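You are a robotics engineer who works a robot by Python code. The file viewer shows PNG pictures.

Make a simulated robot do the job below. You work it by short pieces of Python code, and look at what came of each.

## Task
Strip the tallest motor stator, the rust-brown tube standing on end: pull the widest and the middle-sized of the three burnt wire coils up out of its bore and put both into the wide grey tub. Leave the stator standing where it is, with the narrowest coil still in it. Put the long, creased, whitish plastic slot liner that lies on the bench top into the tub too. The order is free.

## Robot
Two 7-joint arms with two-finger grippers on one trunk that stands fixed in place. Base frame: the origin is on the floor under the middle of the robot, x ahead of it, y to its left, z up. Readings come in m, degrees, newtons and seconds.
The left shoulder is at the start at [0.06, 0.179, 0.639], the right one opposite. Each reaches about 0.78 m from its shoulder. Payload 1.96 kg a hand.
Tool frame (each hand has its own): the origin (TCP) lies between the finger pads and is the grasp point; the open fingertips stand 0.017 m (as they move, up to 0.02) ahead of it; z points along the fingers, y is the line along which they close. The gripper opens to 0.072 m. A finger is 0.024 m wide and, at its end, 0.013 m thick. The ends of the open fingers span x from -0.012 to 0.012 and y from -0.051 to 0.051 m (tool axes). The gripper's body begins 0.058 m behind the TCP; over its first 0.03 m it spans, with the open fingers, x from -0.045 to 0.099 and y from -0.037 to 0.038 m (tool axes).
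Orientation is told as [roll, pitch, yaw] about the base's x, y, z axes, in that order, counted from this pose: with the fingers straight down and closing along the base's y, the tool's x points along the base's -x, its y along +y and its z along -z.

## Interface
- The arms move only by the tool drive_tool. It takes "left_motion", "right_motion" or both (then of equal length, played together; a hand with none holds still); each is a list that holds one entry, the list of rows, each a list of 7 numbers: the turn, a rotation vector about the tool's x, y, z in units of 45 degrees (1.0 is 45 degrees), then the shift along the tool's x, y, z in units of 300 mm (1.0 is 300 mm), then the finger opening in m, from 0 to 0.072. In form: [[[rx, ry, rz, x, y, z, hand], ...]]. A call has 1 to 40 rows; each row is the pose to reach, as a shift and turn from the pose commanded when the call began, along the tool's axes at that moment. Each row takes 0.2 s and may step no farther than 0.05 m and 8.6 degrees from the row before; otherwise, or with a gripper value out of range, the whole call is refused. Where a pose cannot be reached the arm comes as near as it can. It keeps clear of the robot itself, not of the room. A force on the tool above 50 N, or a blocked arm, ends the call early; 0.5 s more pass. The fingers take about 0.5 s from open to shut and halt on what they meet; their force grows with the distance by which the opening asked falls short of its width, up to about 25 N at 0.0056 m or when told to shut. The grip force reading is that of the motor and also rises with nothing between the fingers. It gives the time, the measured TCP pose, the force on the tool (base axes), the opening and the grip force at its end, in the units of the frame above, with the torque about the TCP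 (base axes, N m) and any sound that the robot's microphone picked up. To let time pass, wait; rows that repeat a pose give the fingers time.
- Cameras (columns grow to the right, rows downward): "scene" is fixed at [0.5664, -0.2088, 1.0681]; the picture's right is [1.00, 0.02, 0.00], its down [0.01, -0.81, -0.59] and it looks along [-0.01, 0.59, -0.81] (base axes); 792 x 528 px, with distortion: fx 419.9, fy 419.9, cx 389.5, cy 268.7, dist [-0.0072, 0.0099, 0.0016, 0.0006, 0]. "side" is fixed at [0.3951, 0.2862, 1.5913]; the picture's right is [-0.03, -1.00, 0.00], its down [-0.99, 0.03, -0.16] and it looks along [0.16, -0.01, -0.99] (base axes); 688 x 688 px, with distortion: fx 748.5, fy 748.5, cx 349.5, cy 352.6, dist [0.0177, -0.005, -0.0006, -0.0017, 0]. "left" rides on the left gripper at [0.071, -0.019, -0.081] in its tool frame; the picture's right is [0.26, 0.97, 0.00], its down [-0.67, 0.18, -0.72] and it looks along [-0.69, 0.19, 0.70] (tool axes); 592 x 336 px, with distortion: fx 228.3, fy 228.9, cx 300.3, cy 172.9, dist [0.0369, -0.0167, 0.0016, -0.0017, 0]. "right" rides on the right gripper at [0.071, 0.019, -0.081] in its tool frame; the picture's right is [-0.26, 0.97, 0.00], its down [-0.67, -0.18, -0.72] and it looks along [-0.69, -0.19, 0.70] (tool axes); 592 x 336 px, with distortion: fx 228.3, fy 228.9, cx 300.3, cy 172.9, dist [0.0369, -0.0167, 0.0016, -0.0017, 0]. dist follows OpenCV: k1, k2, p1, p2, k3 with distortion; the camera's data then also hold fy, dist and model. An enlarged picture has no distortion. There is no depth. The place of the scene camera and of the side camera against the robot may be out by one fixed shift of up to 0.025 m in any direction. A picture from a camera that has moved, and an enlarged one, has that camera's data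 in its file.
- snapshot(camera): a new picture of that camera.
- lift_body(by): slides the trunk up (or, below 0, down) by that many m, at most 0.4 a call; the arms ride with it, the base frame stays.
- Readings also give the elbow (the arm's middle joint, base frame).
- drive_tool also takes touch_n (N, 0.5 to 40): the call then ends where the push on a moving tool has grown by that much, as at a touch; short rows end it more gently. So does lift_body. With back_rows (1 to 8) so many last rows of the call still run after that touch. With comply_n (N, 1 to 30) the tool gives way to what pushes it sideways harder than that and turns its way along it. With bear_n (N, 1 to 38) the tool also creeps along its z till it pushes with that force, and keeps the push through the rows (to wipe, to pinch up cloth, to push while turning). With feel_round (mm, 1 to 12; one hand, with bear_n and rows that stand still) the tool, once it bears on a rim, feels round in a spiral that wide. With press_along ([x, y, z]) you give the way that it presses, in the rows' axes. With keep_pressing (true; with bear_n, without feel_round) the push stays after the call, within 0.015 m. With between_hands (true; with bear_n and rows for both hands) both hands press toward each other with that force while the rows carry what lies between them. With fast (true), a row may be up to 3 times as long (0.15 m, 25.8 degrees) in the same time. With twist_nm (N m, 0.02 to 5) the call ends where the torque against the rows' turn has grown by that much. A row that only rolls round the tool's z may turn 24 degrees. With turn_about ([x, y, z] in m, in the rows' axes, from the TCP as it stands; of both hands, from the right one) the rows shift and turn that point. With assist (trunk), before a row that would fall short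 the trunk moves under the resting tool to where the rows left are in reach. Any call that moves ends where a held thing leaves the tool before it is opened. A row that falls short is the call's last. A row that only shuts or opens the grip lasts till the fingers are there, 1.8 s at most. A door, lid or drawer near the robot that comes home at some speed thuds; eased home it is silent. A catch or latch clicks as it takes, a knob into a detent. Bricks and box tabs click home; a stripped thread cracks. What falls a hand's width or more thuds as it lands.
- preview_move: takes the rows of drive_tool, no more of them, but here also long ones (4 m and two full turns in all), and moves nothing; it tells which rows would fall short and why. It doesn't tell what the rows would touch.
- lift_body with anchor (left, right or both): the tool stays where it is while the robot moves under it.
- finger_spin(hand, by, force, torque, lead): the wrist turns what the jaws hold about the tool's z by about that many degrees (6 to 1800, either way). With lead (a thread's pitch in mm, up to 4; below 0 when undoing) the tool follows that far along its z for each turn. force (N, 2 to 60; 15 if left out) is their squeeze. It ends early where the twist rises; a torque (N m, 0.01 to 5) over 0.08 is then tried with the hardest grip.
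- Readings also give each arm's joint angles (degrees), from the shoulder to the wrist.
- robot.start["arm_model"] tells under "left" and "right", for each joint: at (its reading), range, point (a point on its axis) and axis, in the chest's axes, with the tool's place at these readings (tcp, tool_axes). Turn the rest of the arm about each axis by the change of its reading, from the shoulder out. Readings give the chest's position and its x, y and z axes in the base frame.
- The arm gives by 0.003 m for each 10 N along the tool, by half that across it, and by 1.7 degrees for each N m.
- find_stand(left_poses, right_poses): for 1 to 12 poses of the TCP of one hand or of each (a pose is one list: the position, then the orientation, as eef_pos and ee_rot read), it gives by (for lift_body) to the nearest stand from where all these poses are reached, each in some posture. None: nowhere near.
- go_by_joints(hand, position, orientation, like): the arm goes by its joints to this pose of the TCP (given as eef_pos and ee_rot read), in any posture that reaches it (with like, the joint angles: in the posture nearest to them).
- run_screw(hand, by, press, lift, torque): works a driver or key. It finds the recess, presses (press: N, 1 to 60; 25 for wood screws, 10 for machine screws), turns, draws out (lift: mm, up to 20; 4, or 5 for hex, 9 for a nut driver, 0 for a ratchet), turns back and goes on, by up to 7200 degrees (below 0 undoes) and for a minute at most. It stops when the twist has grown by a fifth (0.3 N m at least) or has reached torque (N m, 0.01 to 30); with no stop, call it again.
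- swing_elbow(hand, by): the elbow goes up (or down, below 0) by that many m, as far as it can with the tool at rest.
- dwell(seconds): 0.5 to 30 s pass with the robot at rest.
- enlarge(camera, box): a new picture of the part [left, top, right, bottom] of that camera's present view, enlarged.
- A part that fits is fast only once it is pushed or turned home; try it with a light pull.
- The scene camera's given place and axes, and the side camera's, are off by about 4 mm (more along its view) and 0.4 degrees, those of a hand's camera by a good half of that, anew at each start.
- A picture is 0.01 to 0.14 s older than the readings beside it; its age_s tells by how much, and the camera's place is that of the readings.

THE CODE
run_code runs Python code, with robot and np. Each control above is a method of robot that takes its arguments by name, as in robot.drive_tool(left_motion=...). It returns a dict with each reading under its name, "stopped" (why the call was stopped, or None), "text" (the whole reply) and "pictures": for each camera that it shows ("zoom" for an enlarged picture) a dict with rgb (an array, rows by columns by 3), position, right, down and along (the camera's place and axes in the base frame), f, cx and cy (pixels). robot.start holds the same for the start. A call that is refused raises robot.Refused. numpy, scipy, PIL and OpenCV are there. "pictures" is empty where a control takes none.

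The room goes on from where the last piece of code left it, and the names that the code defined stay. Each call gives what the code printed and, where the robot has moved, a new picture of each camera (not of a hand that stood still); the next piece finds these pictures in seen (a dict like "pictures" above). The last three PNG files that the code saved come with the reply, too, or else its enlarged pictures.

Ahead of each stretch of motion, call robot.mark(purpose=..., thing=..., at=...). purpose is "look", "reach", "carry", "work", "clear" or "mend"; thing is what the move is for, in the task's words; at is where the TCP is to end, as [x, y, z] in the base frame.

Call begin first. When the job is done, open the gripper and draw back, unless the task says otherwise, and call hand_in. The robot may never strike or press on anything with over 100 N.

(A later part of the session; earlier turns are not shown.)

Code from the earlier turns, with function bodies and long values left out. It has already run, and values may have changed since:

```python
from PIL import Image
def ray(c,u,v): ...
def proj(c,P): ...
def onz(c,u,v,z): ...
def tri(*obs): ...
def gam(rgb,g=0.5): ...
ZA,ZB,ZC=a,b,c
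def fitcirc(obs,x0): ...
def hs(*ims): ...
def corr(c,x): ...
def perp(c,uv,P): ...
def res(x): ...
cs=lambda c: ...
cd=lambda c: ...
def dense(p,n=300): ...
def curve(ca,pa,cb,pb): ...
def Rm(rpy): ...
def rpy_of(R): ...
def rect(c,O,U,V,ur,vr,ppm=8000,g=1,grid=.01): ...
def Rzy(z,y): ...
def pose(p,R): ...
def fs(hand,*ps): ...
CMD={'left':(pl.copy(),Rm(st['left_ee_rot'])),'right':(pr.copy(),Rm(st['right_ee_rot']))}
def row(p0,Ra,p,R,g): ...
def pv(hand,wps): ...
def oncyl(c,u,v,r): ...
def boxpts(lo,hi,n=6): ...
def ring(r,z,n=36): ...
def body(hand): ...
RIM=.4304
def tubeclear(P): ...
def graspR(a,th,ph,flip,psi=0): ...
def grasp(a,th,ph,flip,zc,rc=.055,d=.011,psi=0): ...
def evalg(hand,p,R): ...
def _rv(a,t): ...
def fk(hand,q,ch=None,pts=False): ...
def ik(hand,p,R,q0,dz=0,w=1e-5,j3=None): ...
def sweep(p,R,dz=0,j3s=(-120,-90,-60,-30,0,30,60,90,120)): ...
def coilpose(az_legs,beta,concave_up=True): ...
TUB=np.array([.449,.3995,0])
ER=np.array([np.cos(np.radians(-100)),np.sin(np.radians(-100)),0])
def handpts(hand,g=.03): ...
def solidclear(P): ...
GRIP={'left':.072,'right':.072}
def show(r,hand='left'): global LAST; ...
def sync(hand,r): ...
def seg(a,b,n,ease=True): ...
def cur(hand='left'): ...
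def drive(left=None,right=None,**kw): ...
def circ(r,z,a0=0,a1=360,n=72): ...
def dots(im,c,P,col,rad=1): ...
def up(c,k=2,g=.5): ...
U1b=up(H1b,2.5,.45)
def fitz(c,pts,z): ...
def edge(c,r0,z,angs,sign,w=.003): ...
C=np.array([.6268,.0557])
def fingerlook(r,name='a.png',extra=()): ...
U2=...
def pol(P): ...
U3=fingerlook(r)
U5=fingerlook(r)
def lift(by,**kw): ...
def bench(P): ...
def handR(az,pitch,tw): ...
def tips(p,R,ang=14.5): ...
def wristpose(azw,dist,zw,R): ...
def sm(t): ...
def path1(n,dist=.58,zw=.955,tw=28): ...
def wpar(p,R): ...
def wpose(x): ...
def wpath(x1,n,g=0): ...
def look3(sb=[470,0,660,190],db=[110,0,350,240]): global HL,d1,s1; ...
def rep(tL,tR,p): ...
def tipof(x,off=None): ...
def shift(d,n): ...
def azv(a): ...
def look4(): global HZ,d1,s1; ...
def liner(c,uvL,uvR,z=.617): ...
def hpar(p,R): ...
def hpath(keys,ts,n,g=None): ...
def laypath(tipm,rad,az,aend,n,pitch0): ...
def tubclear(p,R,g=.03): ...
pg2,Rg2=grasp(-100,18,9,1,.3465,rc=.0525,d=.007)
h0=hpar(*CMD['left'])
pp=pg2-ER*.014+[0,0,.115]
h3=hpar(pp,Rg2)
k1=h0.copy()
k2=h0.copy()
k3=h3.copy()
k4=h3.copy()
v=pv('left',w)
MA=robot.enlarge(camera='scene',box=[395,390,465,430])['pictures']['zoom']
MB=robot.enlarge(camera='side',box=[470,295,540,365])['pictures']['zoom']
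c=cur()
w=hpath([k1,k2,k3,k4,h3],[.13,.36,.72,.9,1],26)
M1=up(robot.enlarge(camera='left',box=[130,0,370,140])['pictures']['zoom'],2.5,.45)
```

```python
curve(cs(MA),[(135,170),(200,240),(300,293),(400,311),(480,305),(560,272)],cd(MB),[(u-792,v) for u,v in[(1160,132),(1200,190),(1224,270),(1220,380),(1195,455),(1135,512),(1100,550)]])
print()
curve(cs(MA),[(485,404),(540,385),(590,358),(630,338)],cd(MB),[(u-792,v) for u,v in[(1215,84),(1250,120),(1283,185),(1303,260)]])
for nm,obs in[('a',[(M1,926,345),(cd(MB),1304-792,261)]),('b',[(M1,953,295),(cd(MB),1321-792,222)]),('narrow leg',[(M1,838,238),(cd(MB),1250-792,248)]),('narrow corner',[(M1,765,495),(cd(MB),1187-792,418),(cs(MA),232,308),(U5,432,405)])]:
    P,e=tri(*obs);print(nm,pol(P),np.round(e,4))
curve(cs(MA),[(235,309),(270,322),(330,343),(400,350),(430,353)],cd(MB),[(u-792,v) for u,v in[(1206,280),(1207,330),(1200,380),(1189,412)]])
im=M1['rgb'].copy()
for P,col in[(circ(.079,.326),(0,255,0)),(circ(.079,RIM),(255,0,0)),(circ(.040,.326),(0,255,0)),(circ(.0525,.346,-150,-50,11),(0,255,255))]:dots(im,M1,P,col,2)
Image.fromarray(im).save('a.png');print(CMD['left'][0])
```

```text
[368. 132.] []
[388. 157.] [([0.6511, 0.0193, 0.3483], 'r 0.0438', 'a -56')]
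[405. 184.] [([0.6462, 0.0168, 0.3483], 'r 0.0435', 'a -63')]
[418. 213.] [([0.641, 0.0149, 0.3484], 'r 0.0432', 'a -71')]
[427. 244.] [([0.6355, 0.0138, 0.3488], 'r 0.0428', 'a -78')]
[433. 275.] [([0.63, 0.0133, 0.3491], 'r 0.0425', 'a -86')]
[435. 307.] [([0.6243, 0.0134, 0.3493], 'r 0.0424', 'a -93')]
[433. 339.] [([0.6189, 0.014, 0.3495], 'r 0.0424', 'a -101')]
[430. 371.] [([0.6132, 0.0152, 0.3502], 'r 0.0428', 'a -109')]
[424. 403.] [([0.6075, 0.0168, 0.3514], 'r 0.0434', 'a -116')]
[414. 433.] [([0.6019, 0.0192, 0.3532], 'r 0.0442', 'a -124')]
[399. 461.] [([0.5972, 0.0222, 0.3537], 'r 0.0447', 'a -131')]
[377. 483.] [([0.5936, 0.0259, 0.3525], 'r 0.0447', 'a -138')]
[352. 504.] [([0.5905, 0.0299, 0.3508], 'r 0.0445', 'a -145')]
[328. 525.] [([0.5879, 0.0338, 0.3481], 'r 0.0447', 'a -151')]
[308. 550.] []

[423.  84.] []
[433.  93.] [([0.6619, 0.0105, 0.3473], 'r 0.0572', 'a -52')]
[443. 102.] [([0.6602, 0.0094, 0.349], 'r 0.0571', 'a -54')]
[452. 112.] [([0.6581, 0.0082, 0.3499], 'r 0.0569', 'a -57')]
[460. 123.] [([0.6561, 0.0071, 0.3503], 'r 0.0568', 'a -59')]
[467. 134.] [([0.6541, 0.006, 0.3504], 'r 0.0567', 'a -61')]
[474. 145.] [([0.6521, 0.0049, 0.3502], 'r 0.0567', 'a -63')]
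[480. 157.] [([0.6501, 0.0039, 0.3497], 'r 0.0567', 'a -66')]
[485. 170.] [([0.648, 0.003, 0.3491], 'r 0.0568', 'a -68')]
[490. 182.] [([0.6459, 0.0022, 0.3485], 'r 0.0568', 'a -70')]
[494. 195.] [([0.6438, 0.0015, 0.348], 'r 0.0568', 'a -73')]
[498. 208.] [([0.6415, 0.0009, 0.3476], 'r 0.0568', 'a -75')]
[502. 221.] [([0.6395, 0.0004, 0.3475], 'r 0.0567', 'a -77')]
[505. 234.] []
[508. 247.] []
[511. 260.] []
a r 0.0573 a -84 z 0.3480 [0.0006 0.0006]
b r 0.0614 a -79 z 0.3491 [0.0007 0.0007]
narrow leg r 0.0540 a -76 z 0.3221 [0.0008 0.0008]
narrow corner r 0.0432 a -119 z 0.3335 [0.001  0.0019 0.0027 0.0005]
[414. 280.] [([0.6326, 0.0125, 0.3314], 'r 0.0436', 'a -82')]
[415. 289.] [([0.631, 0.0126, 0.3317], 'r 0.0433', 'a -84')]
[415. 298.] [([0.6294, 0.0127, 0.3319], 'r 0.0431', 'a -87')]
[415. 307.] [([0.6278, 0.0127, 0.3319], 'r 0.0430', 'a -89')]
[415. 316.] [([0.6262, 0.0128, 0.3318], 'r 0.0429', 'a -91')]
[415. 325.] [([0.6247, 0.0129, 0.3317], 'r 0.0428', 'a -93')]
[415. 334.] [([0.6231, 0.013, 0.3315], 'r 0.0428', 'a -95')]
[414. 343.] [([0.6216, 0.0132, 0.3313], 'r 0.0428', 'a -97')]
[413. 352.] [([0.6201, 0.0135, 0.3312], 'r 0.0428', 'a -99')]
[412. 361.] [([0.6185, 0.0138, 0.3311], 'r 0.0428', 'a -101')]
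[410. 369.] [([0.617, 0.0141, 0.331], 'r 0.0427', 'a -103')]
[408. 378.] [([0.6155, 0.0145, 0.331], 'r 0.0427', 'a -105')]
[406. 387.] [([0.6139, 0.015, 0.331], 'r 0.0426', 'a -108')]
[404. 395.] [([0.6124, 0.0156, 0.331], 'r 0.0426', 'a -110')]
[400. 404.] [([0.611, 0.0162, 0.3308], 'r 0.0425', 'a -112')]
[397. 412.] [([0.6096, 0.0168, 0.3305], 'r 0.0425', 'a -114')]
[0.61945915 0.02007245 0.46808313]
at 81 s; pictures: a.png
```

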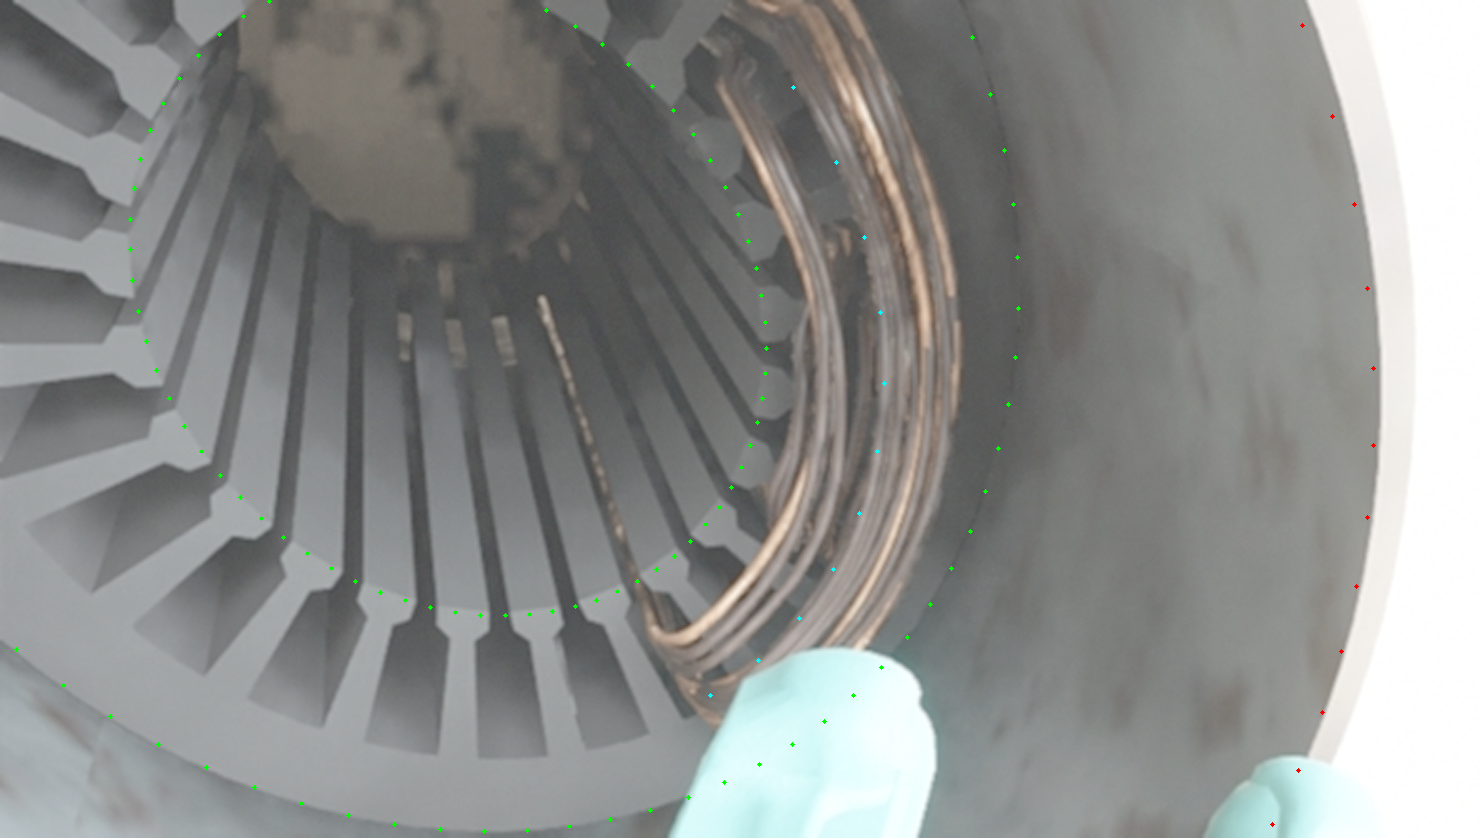

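```python
CMD['left']=(np.array([.619,.0208,.465]),CMD['left'][1])
pa=pg2-ER*.002;pa[2]=.374
r=drive(left=seg(cur(),(pa,Rg2,.024),7))
print(pol(np.array(r['left_eef_pos'])))
if not r['stopped'] and np.linalg.norm(r['left_force'])<8:
    pb=pa.copy();pb[2]=.353
    r=drive(left=seg(cur(),(pb,Rg2,.024),5,False),touch_n=8)
    print(pol(np.array(r['left_eef_pos'])),evalg('left',np.array(r['left_eef_pos']),Rm(r['left_ee_rot'])))
M2=fingerlook(r)
```

```text
t 82.9 stopped None
{'left_eef_pos': [0.6176, 0.0081, 0.375], 'left_ee_rot': [18.3, 8.2, 172.6], 'left_force': [-0.2, 0.4, -0.1], 'left_moment': [0.0, 0.01, 0.03], 'left_finger_gap': 0.0241, 'left_gripper_force': 0.0, 'left_joint angles': [-29.0, 74.6, -39.7, 52.4, -114.9, -62.6, -23.6], 'left_elbow': [0.3043, 0.0668, 0.6652], "left joints allow a turn about the tool's z of": [150.0, -190.0], 'chest position': [0.0004, -0.0016, 0.6171]}
["left joints allow a turn about the tool's z of: [150.0, -190.0]"]
r 0.0485 a -101 z 0.3750
t 84.3 stopped None
{'left_eef_pos': [0.6165, 0.0085, 0.3532], 'left_ee_rot': [18.2, 8.2, 172.9], 'left_force': [0.7, 1.3, 1.0], 'left_moment': [-0.02, 0.03, 0.0], 'left_finger_gap': 0.0238, 'left_gripper_force': 0.0, 'left_joint angles': [-28.4, 77.4, -38.9, 51.0, -114.0, -60.9, -24.1], 'left_elbow': [0.3109, 0.0676, 0.6513], "left joints allow a turn about the tool's z of": [150.0, -190.0], 'chest position': [0.0003, -0.0016, 0.6171]}
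["left joints allow a turn about the tool's z of: [150.0, -190.0]"]
r 0.0483 a -102 z 0.3532 ({'white': 0.0068, 'box': 0.006, 'ring': 0.0183, 'cam': 0.007, 'stalk': 0.017}, 0.550398088447124)
at 84 s; pictures: scene, left, side, a.png
```

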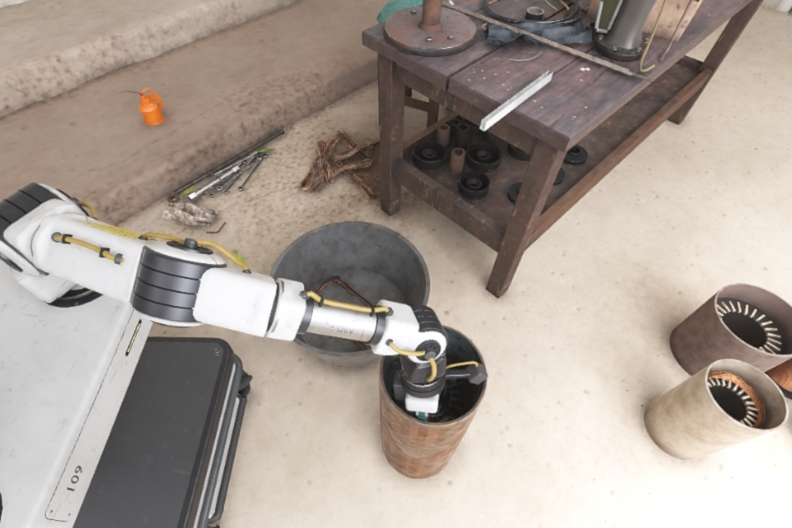

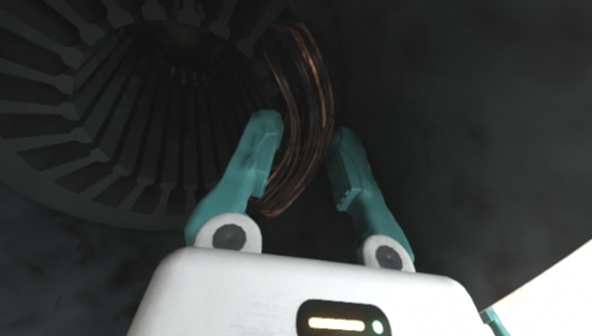

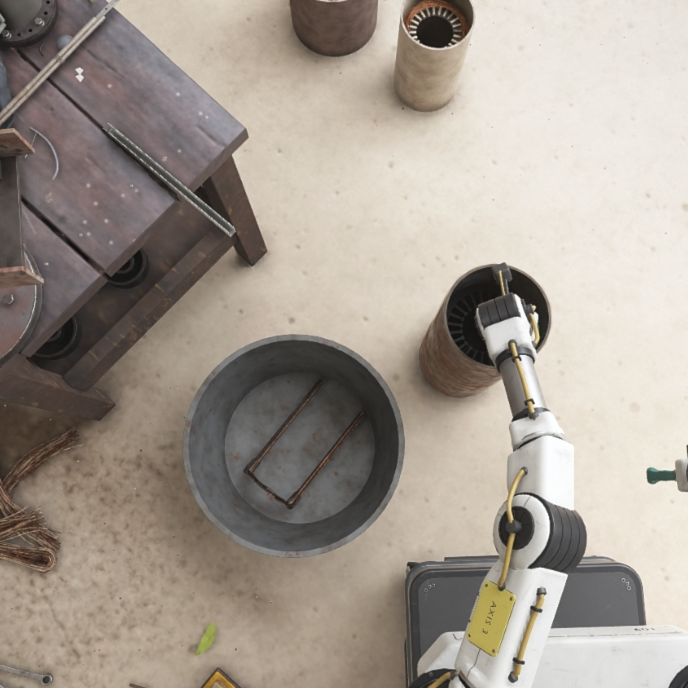

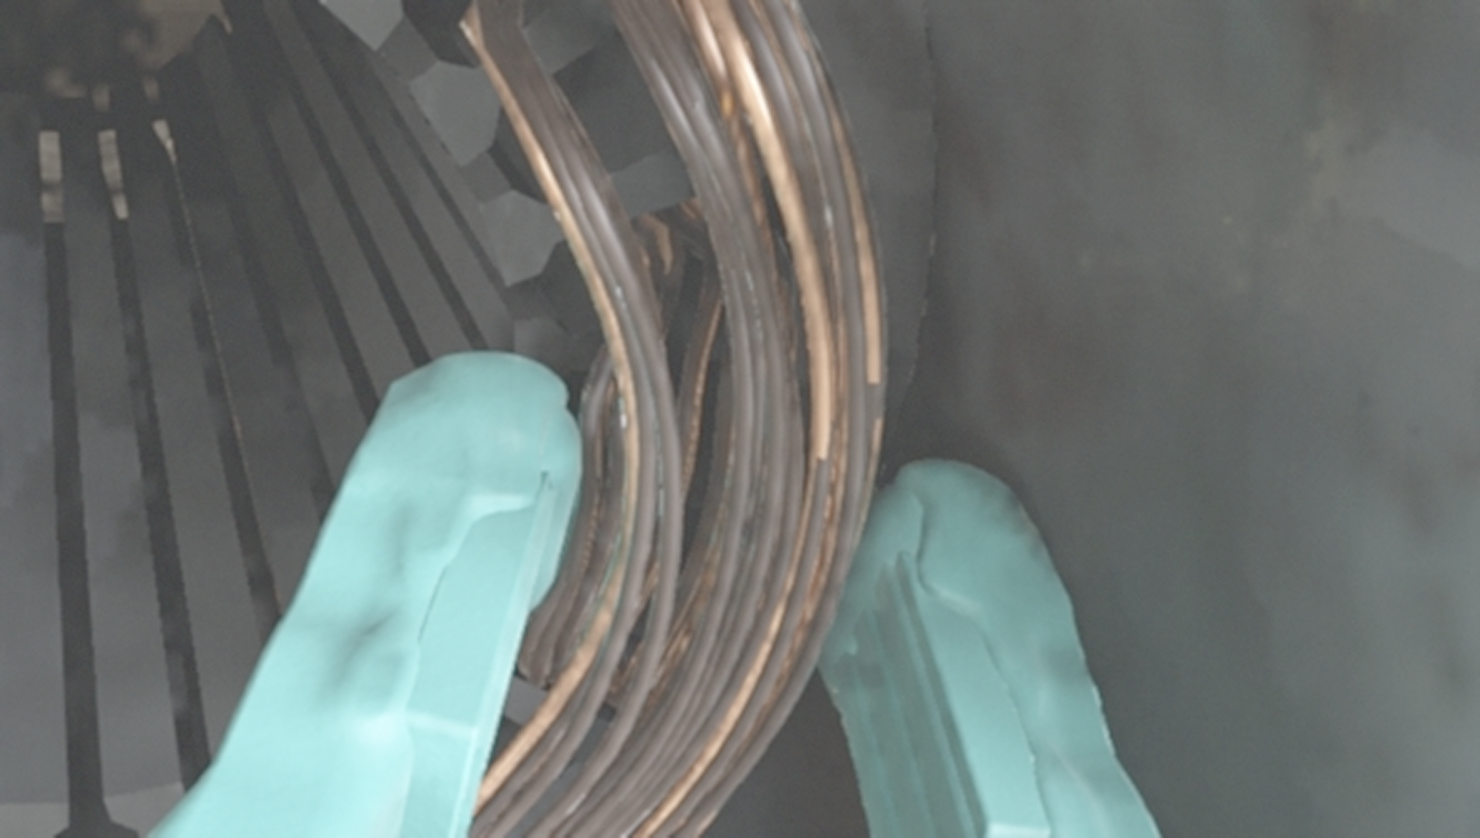

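```python
p=CMD['left'][0]
r=drive(left=[(p+ER*.0005,Rg2,0),(p+ER*.0015,Rg2,0)])
print(pol(np.array(r['left_eef_pos'])))
M3=fingerlook(r)
```

```text
t 89.7 stopped None
{'left_eef_pos': [0.6173, 0.0073, 0.3545], 'left_ee_rot': [17.7, 8.2, 172.7], 'left_force': [1.5, -1.0, 0.5], 'left_moment': [0.31, -0.09, -0.08], 'left_finger_gap': 0.0101, 'left_gripper_force': 25.1, 'left_joint angles': [-28.9, 77.3, -39.2, 51.2, -114.3, -60.7, -23.8], 'left_elbow': [0.3069, 0.0688, 0.6525], "left joints allow a turn about the tool's z of": [150.0, -190.0], 'chest position': [0.0004, -0.0017, 0.6171]}
["left joints allow a turn about the tool's z of: [150.0, -190.0]"]
r 0.0493 a -101 z 0.3545
at 90 s; pictures: scene, left, side, a.png
```

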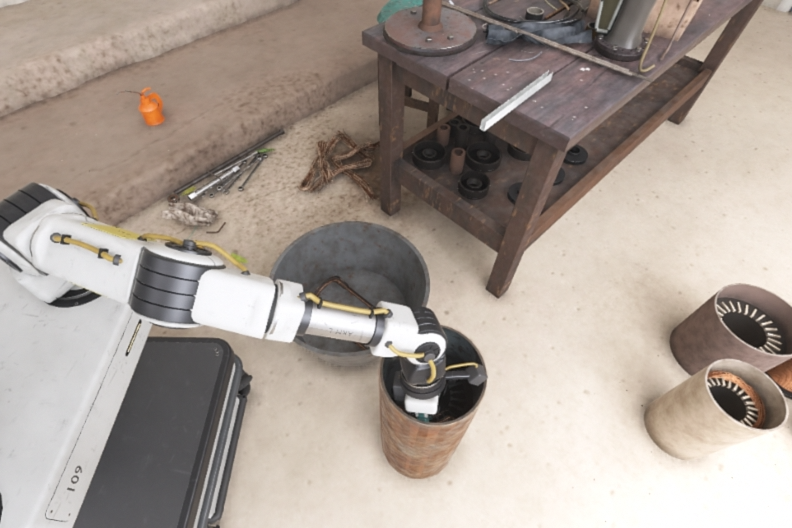

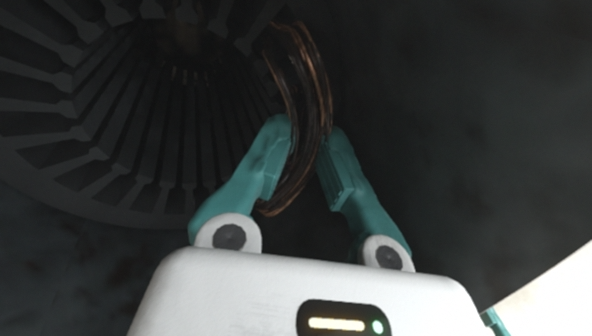

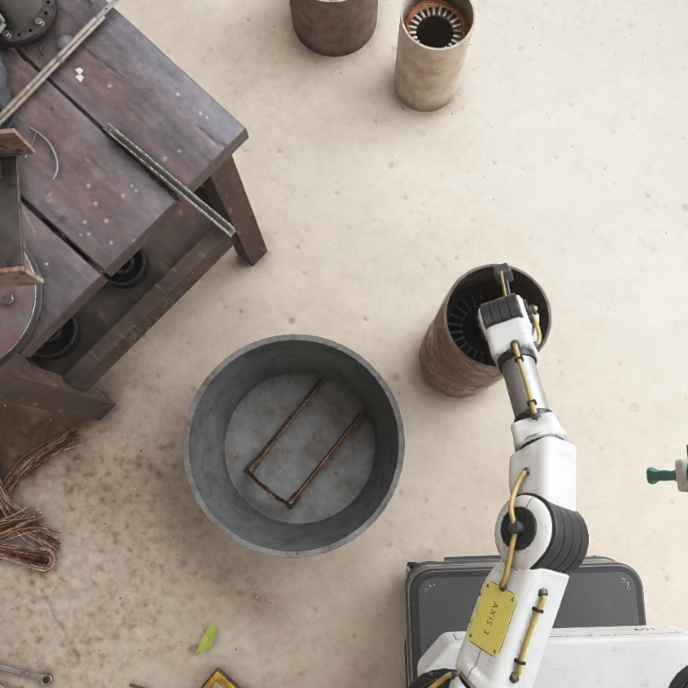

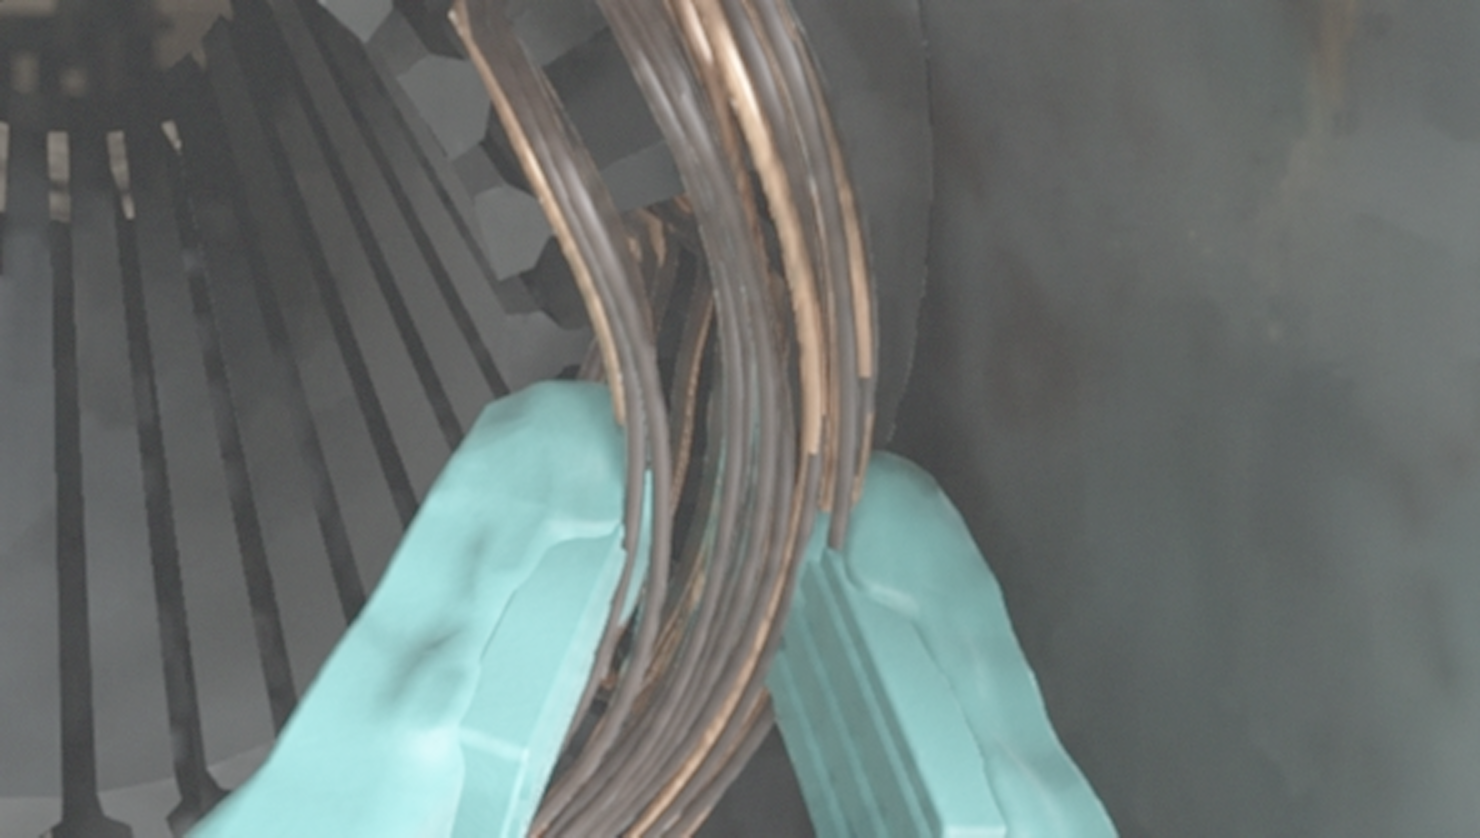

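```python
p=CMD['left'][0]
robot.mark(purpose='work',thing='middle-sized burnt wire coil, pull up out of the bore',at=[float(p[0]),float(p[1]),.70])
r=drive(left=seg(cur(),(p+[0,0,.03],Rg2,0),6,False),touch_n=25)
print(pol(np.array(r['left_eef_pos'])))
M4=fingerlook(r)
```

```text
t 91.3 stopped None
{'left_eef_pos': [0.6174, 0.0074, 0.3863], 'left_ee_rot': [18.4, 8.0, 172.8], 'left_force': [-0.2, 0.4, 0.7], 'left_moment': [0.05, 0.0, -0.02], 'left_finger_gap': 0.0, 'left_gripper_force': 23.9, 'left_joint angles': [-29.8, 73.2, -40.3, 53.8, -114.9, -63.1, -23.6], 'left_elbow': [0.3045, 0.0673, 0.6726], "left joints allow a turn about the tool's z of": [160.0, -190.0], 'chest position': [0.0002, -0.0017, 0.6171]}
["left joints allow a turn about the tool's z of: [160.0, -190.0]"]
r 0.0492 a -101 z 0.3863
at 91 s; pictures: scene, left, side, a.png
```

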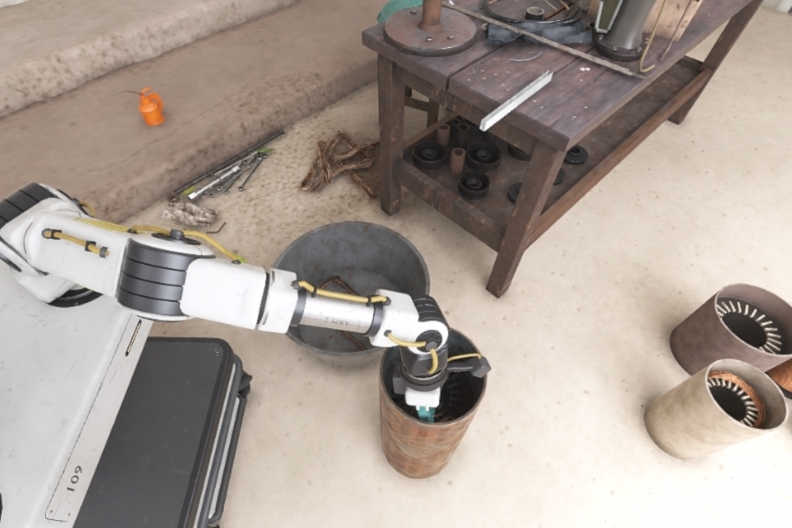

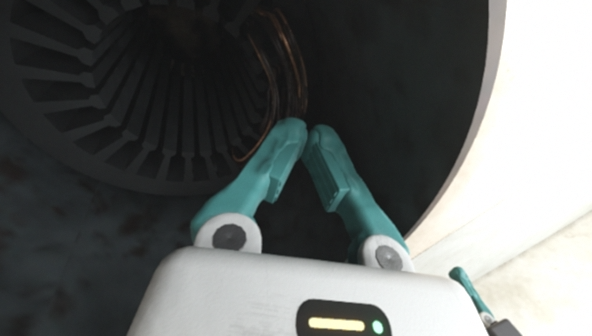

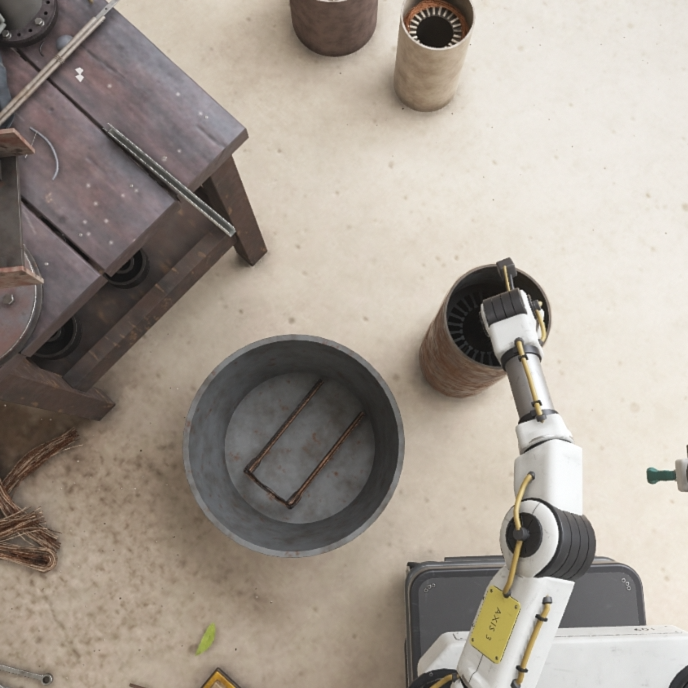

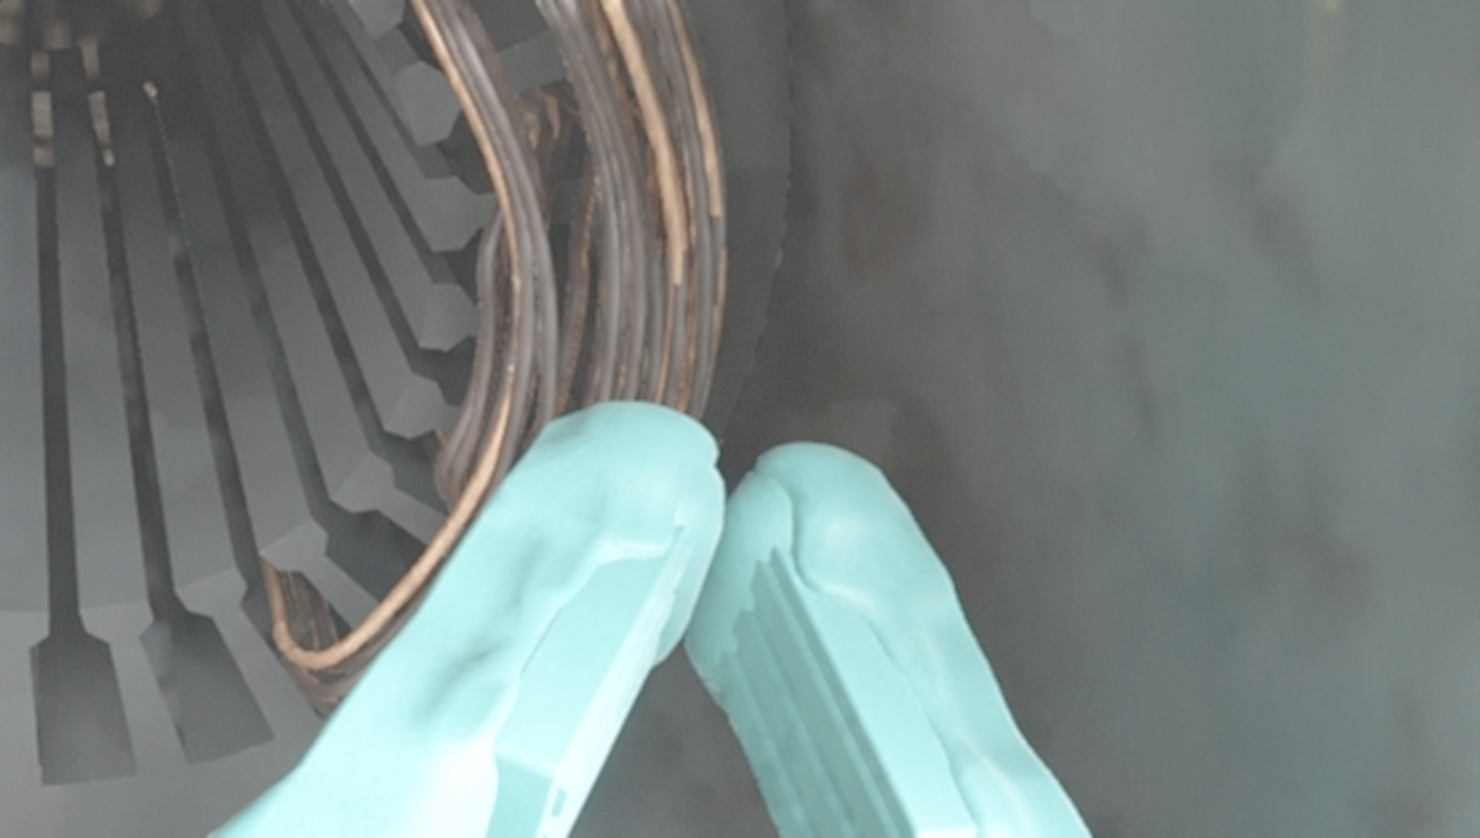

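```python
print('slots',pol(onz(M4,300,600,.326)),pol(onz(M4,85,715,.326)),pol(onz(M1,513,690,.326)),pol(onz(M1,602,680,.326)))
AG=-138
pg3,Rg3=grasp(AG,17,8.5,1,.3465,rc=.0525,d=.0045);print(pol(pg3),evalg('left',pg3,Rg3))
ER3=azv(AG)
w=[]
for i in range(1,9):
    s_=.5*sm(i/8)+.5*i/8;a=-101+(AG+101)*s_
    R,er=graspR(a,18-s_,9-.5*s_,1);w.append((np.r_[C,.385-.011*s_**2]+er*.0483,R,.024))
pb=np.r_[C,.351]+ER3*.0483
print(evalg('left',pb,Rg3));v=pv('left',w+[(pb,Rg3,.024)]);print(v)
if v.startswith('every'):
    CMD['left']=(CMD['left'][0]+[0,0,.0012],CMD['left'][1])
    robot.mark(purpose='mend',thing='middle-sized burnt wire coil, grip anew near its leg',at=pg3.tolist())
    r=drive(left=w)
    if not r['stopped'] and np.linalg.norm(r['left_force'])<8:
        r=drive(left=seg(cur(),(pb,Rg3,.024),5,False),touch_n=8)
    print(pol(np.array(r['left_eef_pos'])),evalg('left',np.array(r['left_eef_pos']),Rm(r['left_ee_rot'])))
    M5=fingerlook(r)
```

```text
slots r 0.0467 a -151 z 0.3260 r 0.0541 a 176 z 0.3260 r 0.0526 a 178 z 0.3260 r 0.0531 a -167 z 0.3260
r 0.0512 a -139 z 0.3508 ({'white': 0.0042, 'box': 0.0048, 'ring': 0.0161, 'cam': 0.0046, 'stalk': 0.0145}, 0.5611134975914743)
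({'white': 0.0071, 'box': 0.0073, 'ring': 0.0186, 'cam': 0.004, 'stalk': 0.0138}, 0.5633904074352777)
every row is in reach
t 93.2 stopped None
{'left_eef_pos': [0.5899, 0.0252, 0.375], 'left_ee_rot': [17.2, 7.6, 134.4], 'left_force': [0.8, -0.4, 0.0], 'left_moment': [-0.02, -0.01, 0.0], 'left_finger_gap': 0.0239, 'left_gripper_force': 0.1, 'left_joint angles': [-24.9, 76.8, -37.9, 45.9, -122.0, -75.9, -56.1], 'left_elbow': [0.3121, 0.0844, 0.6513], "left joints allow a turn about the tool's z of": [120.0, -230.0], 'chest position': [0.0004, -0.0016, 0.6171]}
["left joints allow a turn about the tool's z of: [120.0, -230.0]"]
t 94.8 stopped None
{'left_eef_pos': [0.5922, 0.0245, 0.3532], 'left_ee_rot': [17.2, 7.6, 134.5], 'left_force': [0.4, 0.1, -0.3], 'left_moment': [0.04, 0.01, -0.05], 'left_finger_gap': 0.0239, 'left_gripper_force': 0.0, 'left_joint angles': [-24.0, 80.2, -37.4, 43.3, -121.2, -74.5, -55.9], 'left_elbow': [0.3164, 0.0886, 0.6384], "left joints allow a turn about the tool's z of": [120.0, -230.0], 'chest position': [0.0003, -0.0016, 0.6171]}
["left joints allow a turn about the tool's z of: [120.0, -230.0]"]
r 0.0466 a -138 z 0.3532 ({'white': 0.0087, 'box': 0.0086, 'ring': 0.0209, 'cam': 0.0053, 'stalk': 0.0141}, 0.5648743921700063)
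at 95 s; pictures: scene, left, side, a.png
```

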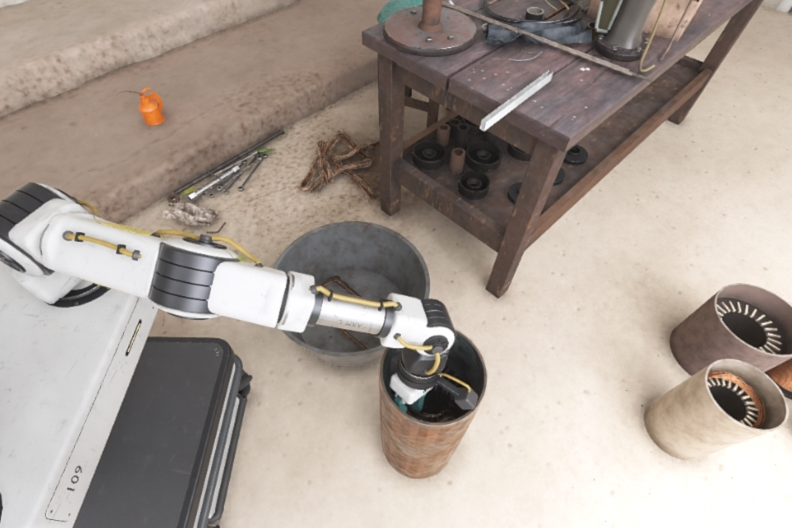

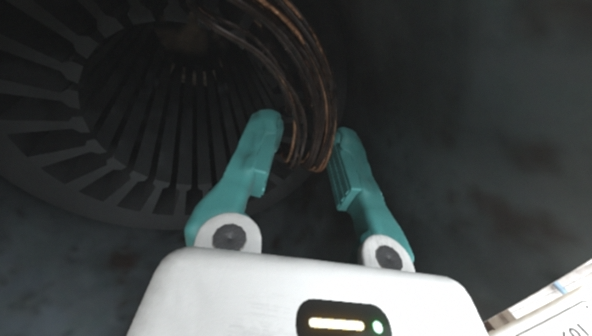

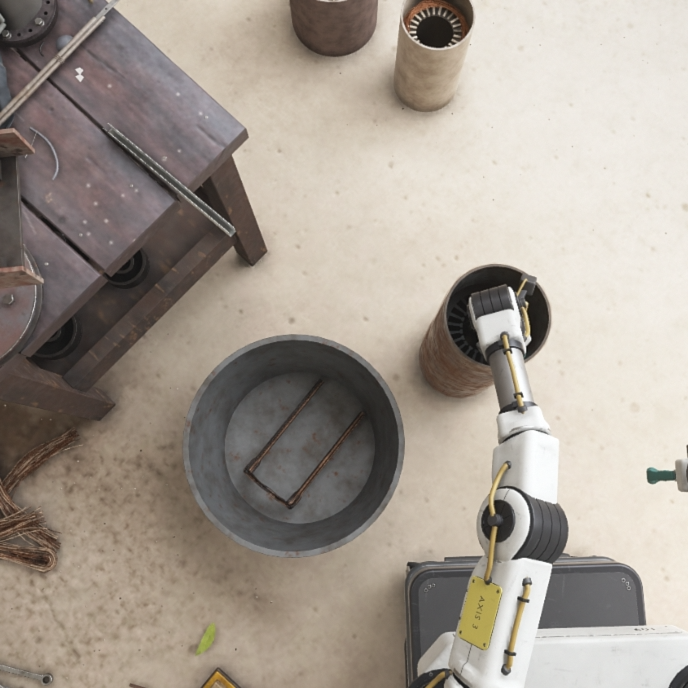

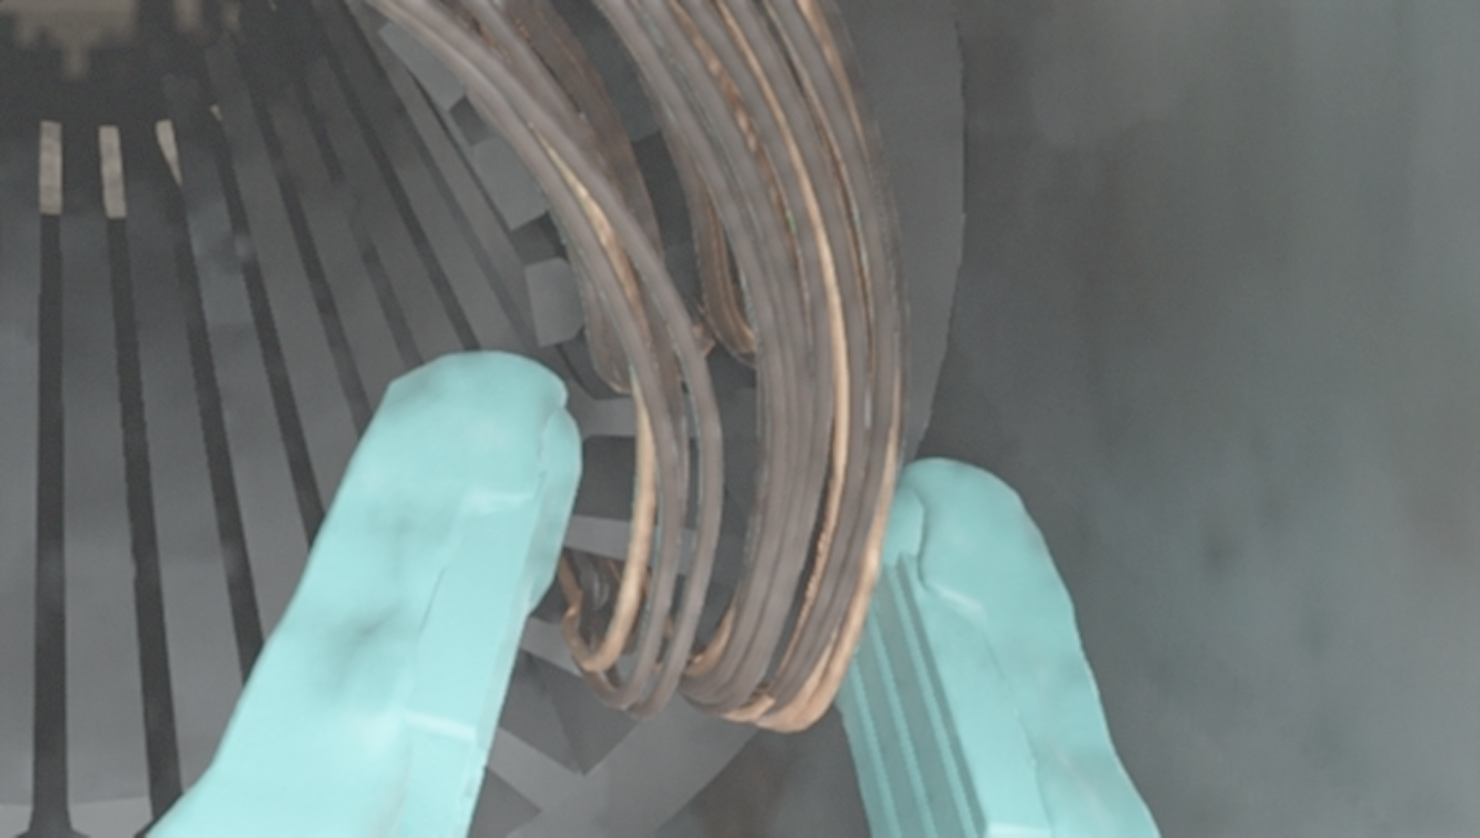

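```python
p=CMD['left'][0]
r=drive(left=[(p+ER3*.0015+[0,0,-.0027],Rg3,.024),(p+ER3*.003+[0,0,-.0027],Rg3,0)])
print(pol(np.array(r['left_eef_pos'])))
M6=fingerlook(r)
```

```text
t 95.9 stopped None
{'left_eef_pos': [0.5882, 0.021, 0.347], 'left_ee_rot': [16.9, 8.3, 134.4], 'left_force': [-1.5, -3.8, -0.6], 'left_moment': [-0.03, -0.13, -0.01], 'left_finger_gap': 0.0014, 'left_gripper_force': 21.1, 'left_joint angles': [-25.1, 79.6, -37.1, 45.7, -120.8, -72.7, -56.9], 'left_elbow': [0.3146, 0.0826, 0.6412], "left joints allow a turn about the tool's z of": [120.0, -230.0], 'chest position': [0.0005, -0.0018, 0.617]}
["left joints allow a turn about the tool's z of: [120.0, -230.0]"]
r 0.0519 a -138 z 0.3470
at 96 s; pictures: scene, left, side, a.png
```

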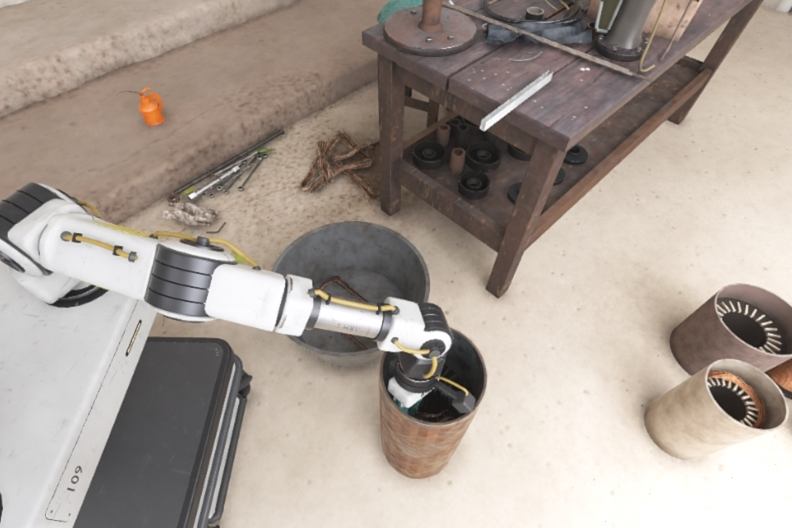

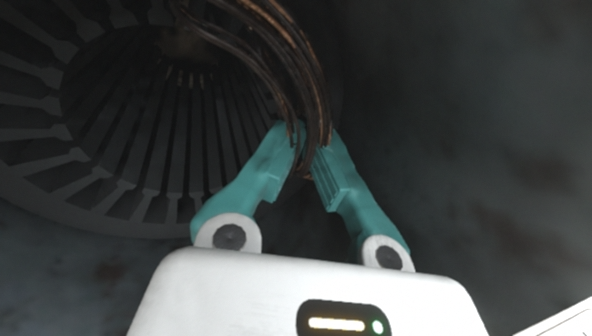

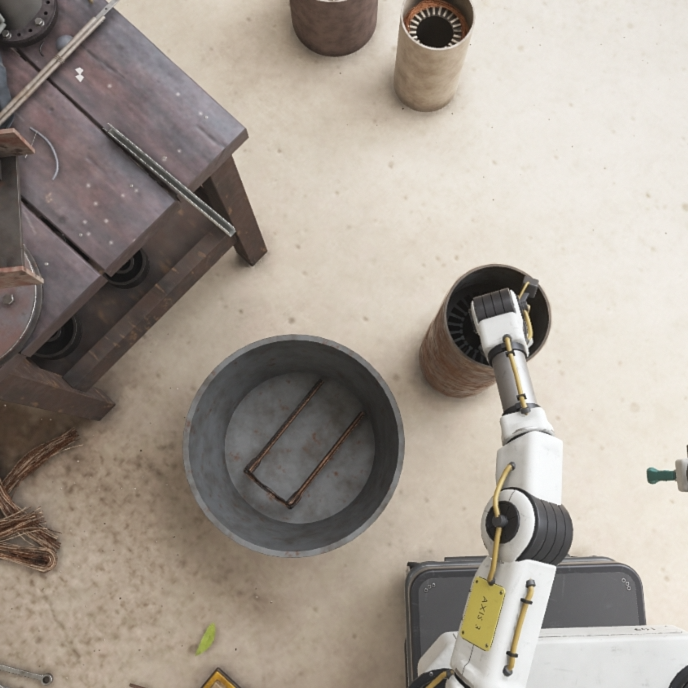

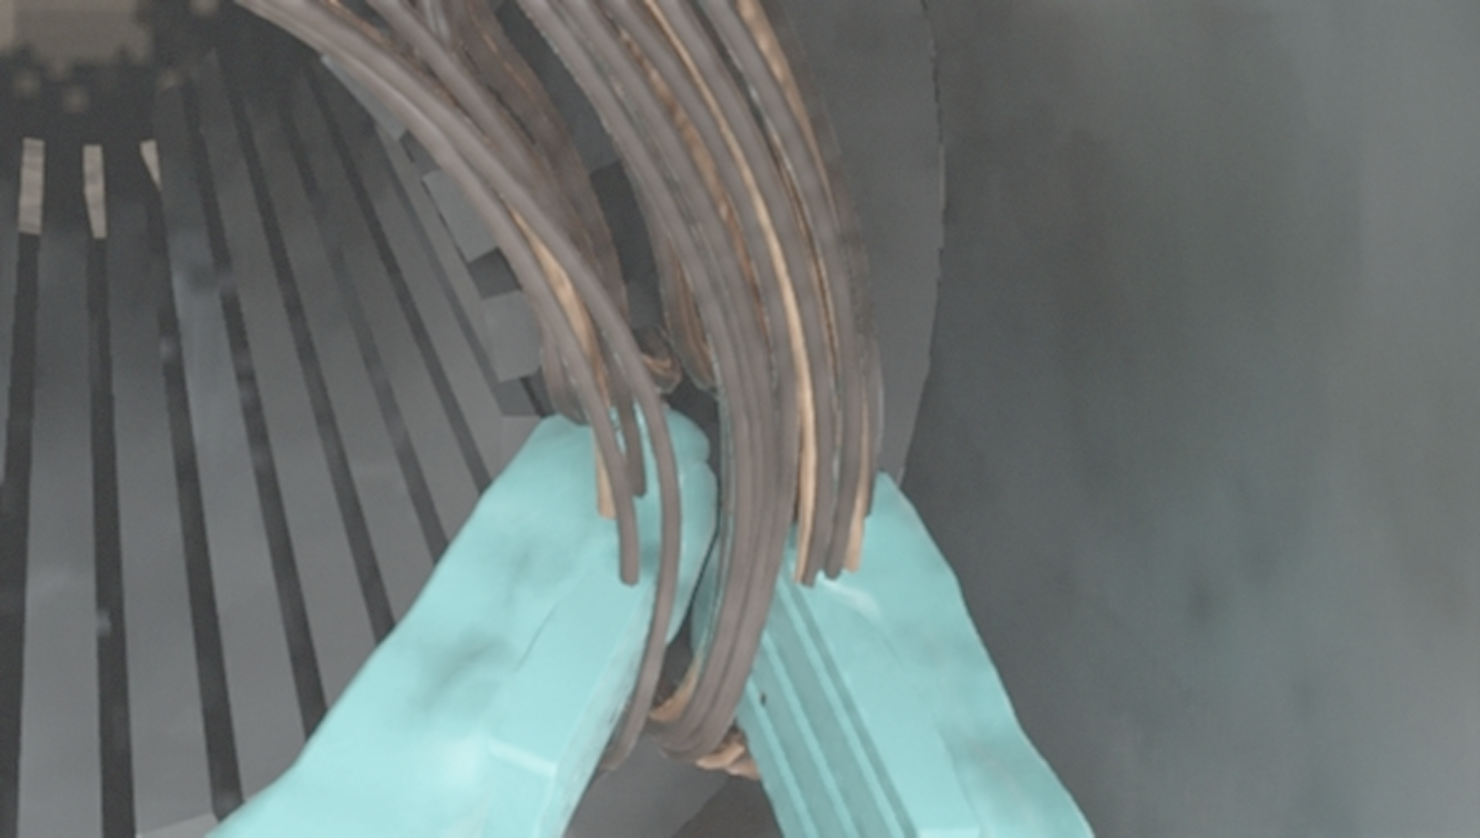

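```python
p=CMD['left'][0]
robot.mark(purpose='work',thing='middle-sized burnt wire coil, pull up out of the bore',at=[float(p[0]),float(p[1]),.70])
r=drive(left=seg(cur(),(p+ER3*.0005+[0,0,.03],Rg3,0),8,False),touch_n=35)
print(pol(np.array(r['left_eef_pos'])))
M7=fingerlook(r)
```

```text
t 98.0 stopped None
{'left_eef_pos': [0.5879, 0.0211, 0.38], 'left_ee_rot': [17.1, 7.5, 134.2], 'left_force': [0.5, -0.6, -1.8], 'left_moment': [0.01, -0.04, 0.05], 'left_finger_gap': 0.0015, 'left_gripper_force': 20.7, 'left_joint angles': [-26.0, 75.7, -38.4, 47.4, -121.9, -76.0, -56.3], 'left_elbow': [0.3113, 0.0812, 0.6596], "left joints allow a turn about the tool's z of": [120.0, -230.0], 'chest position': [0.0005, -0.0016, 0.6171]}
["left joints allow a turn about the tool's z of: [120.0, -230.0]", 'heard: pop']
r 0.0521 a -138 z 0.3800
at 98 s; pictures: scene, left, side, a.png
```

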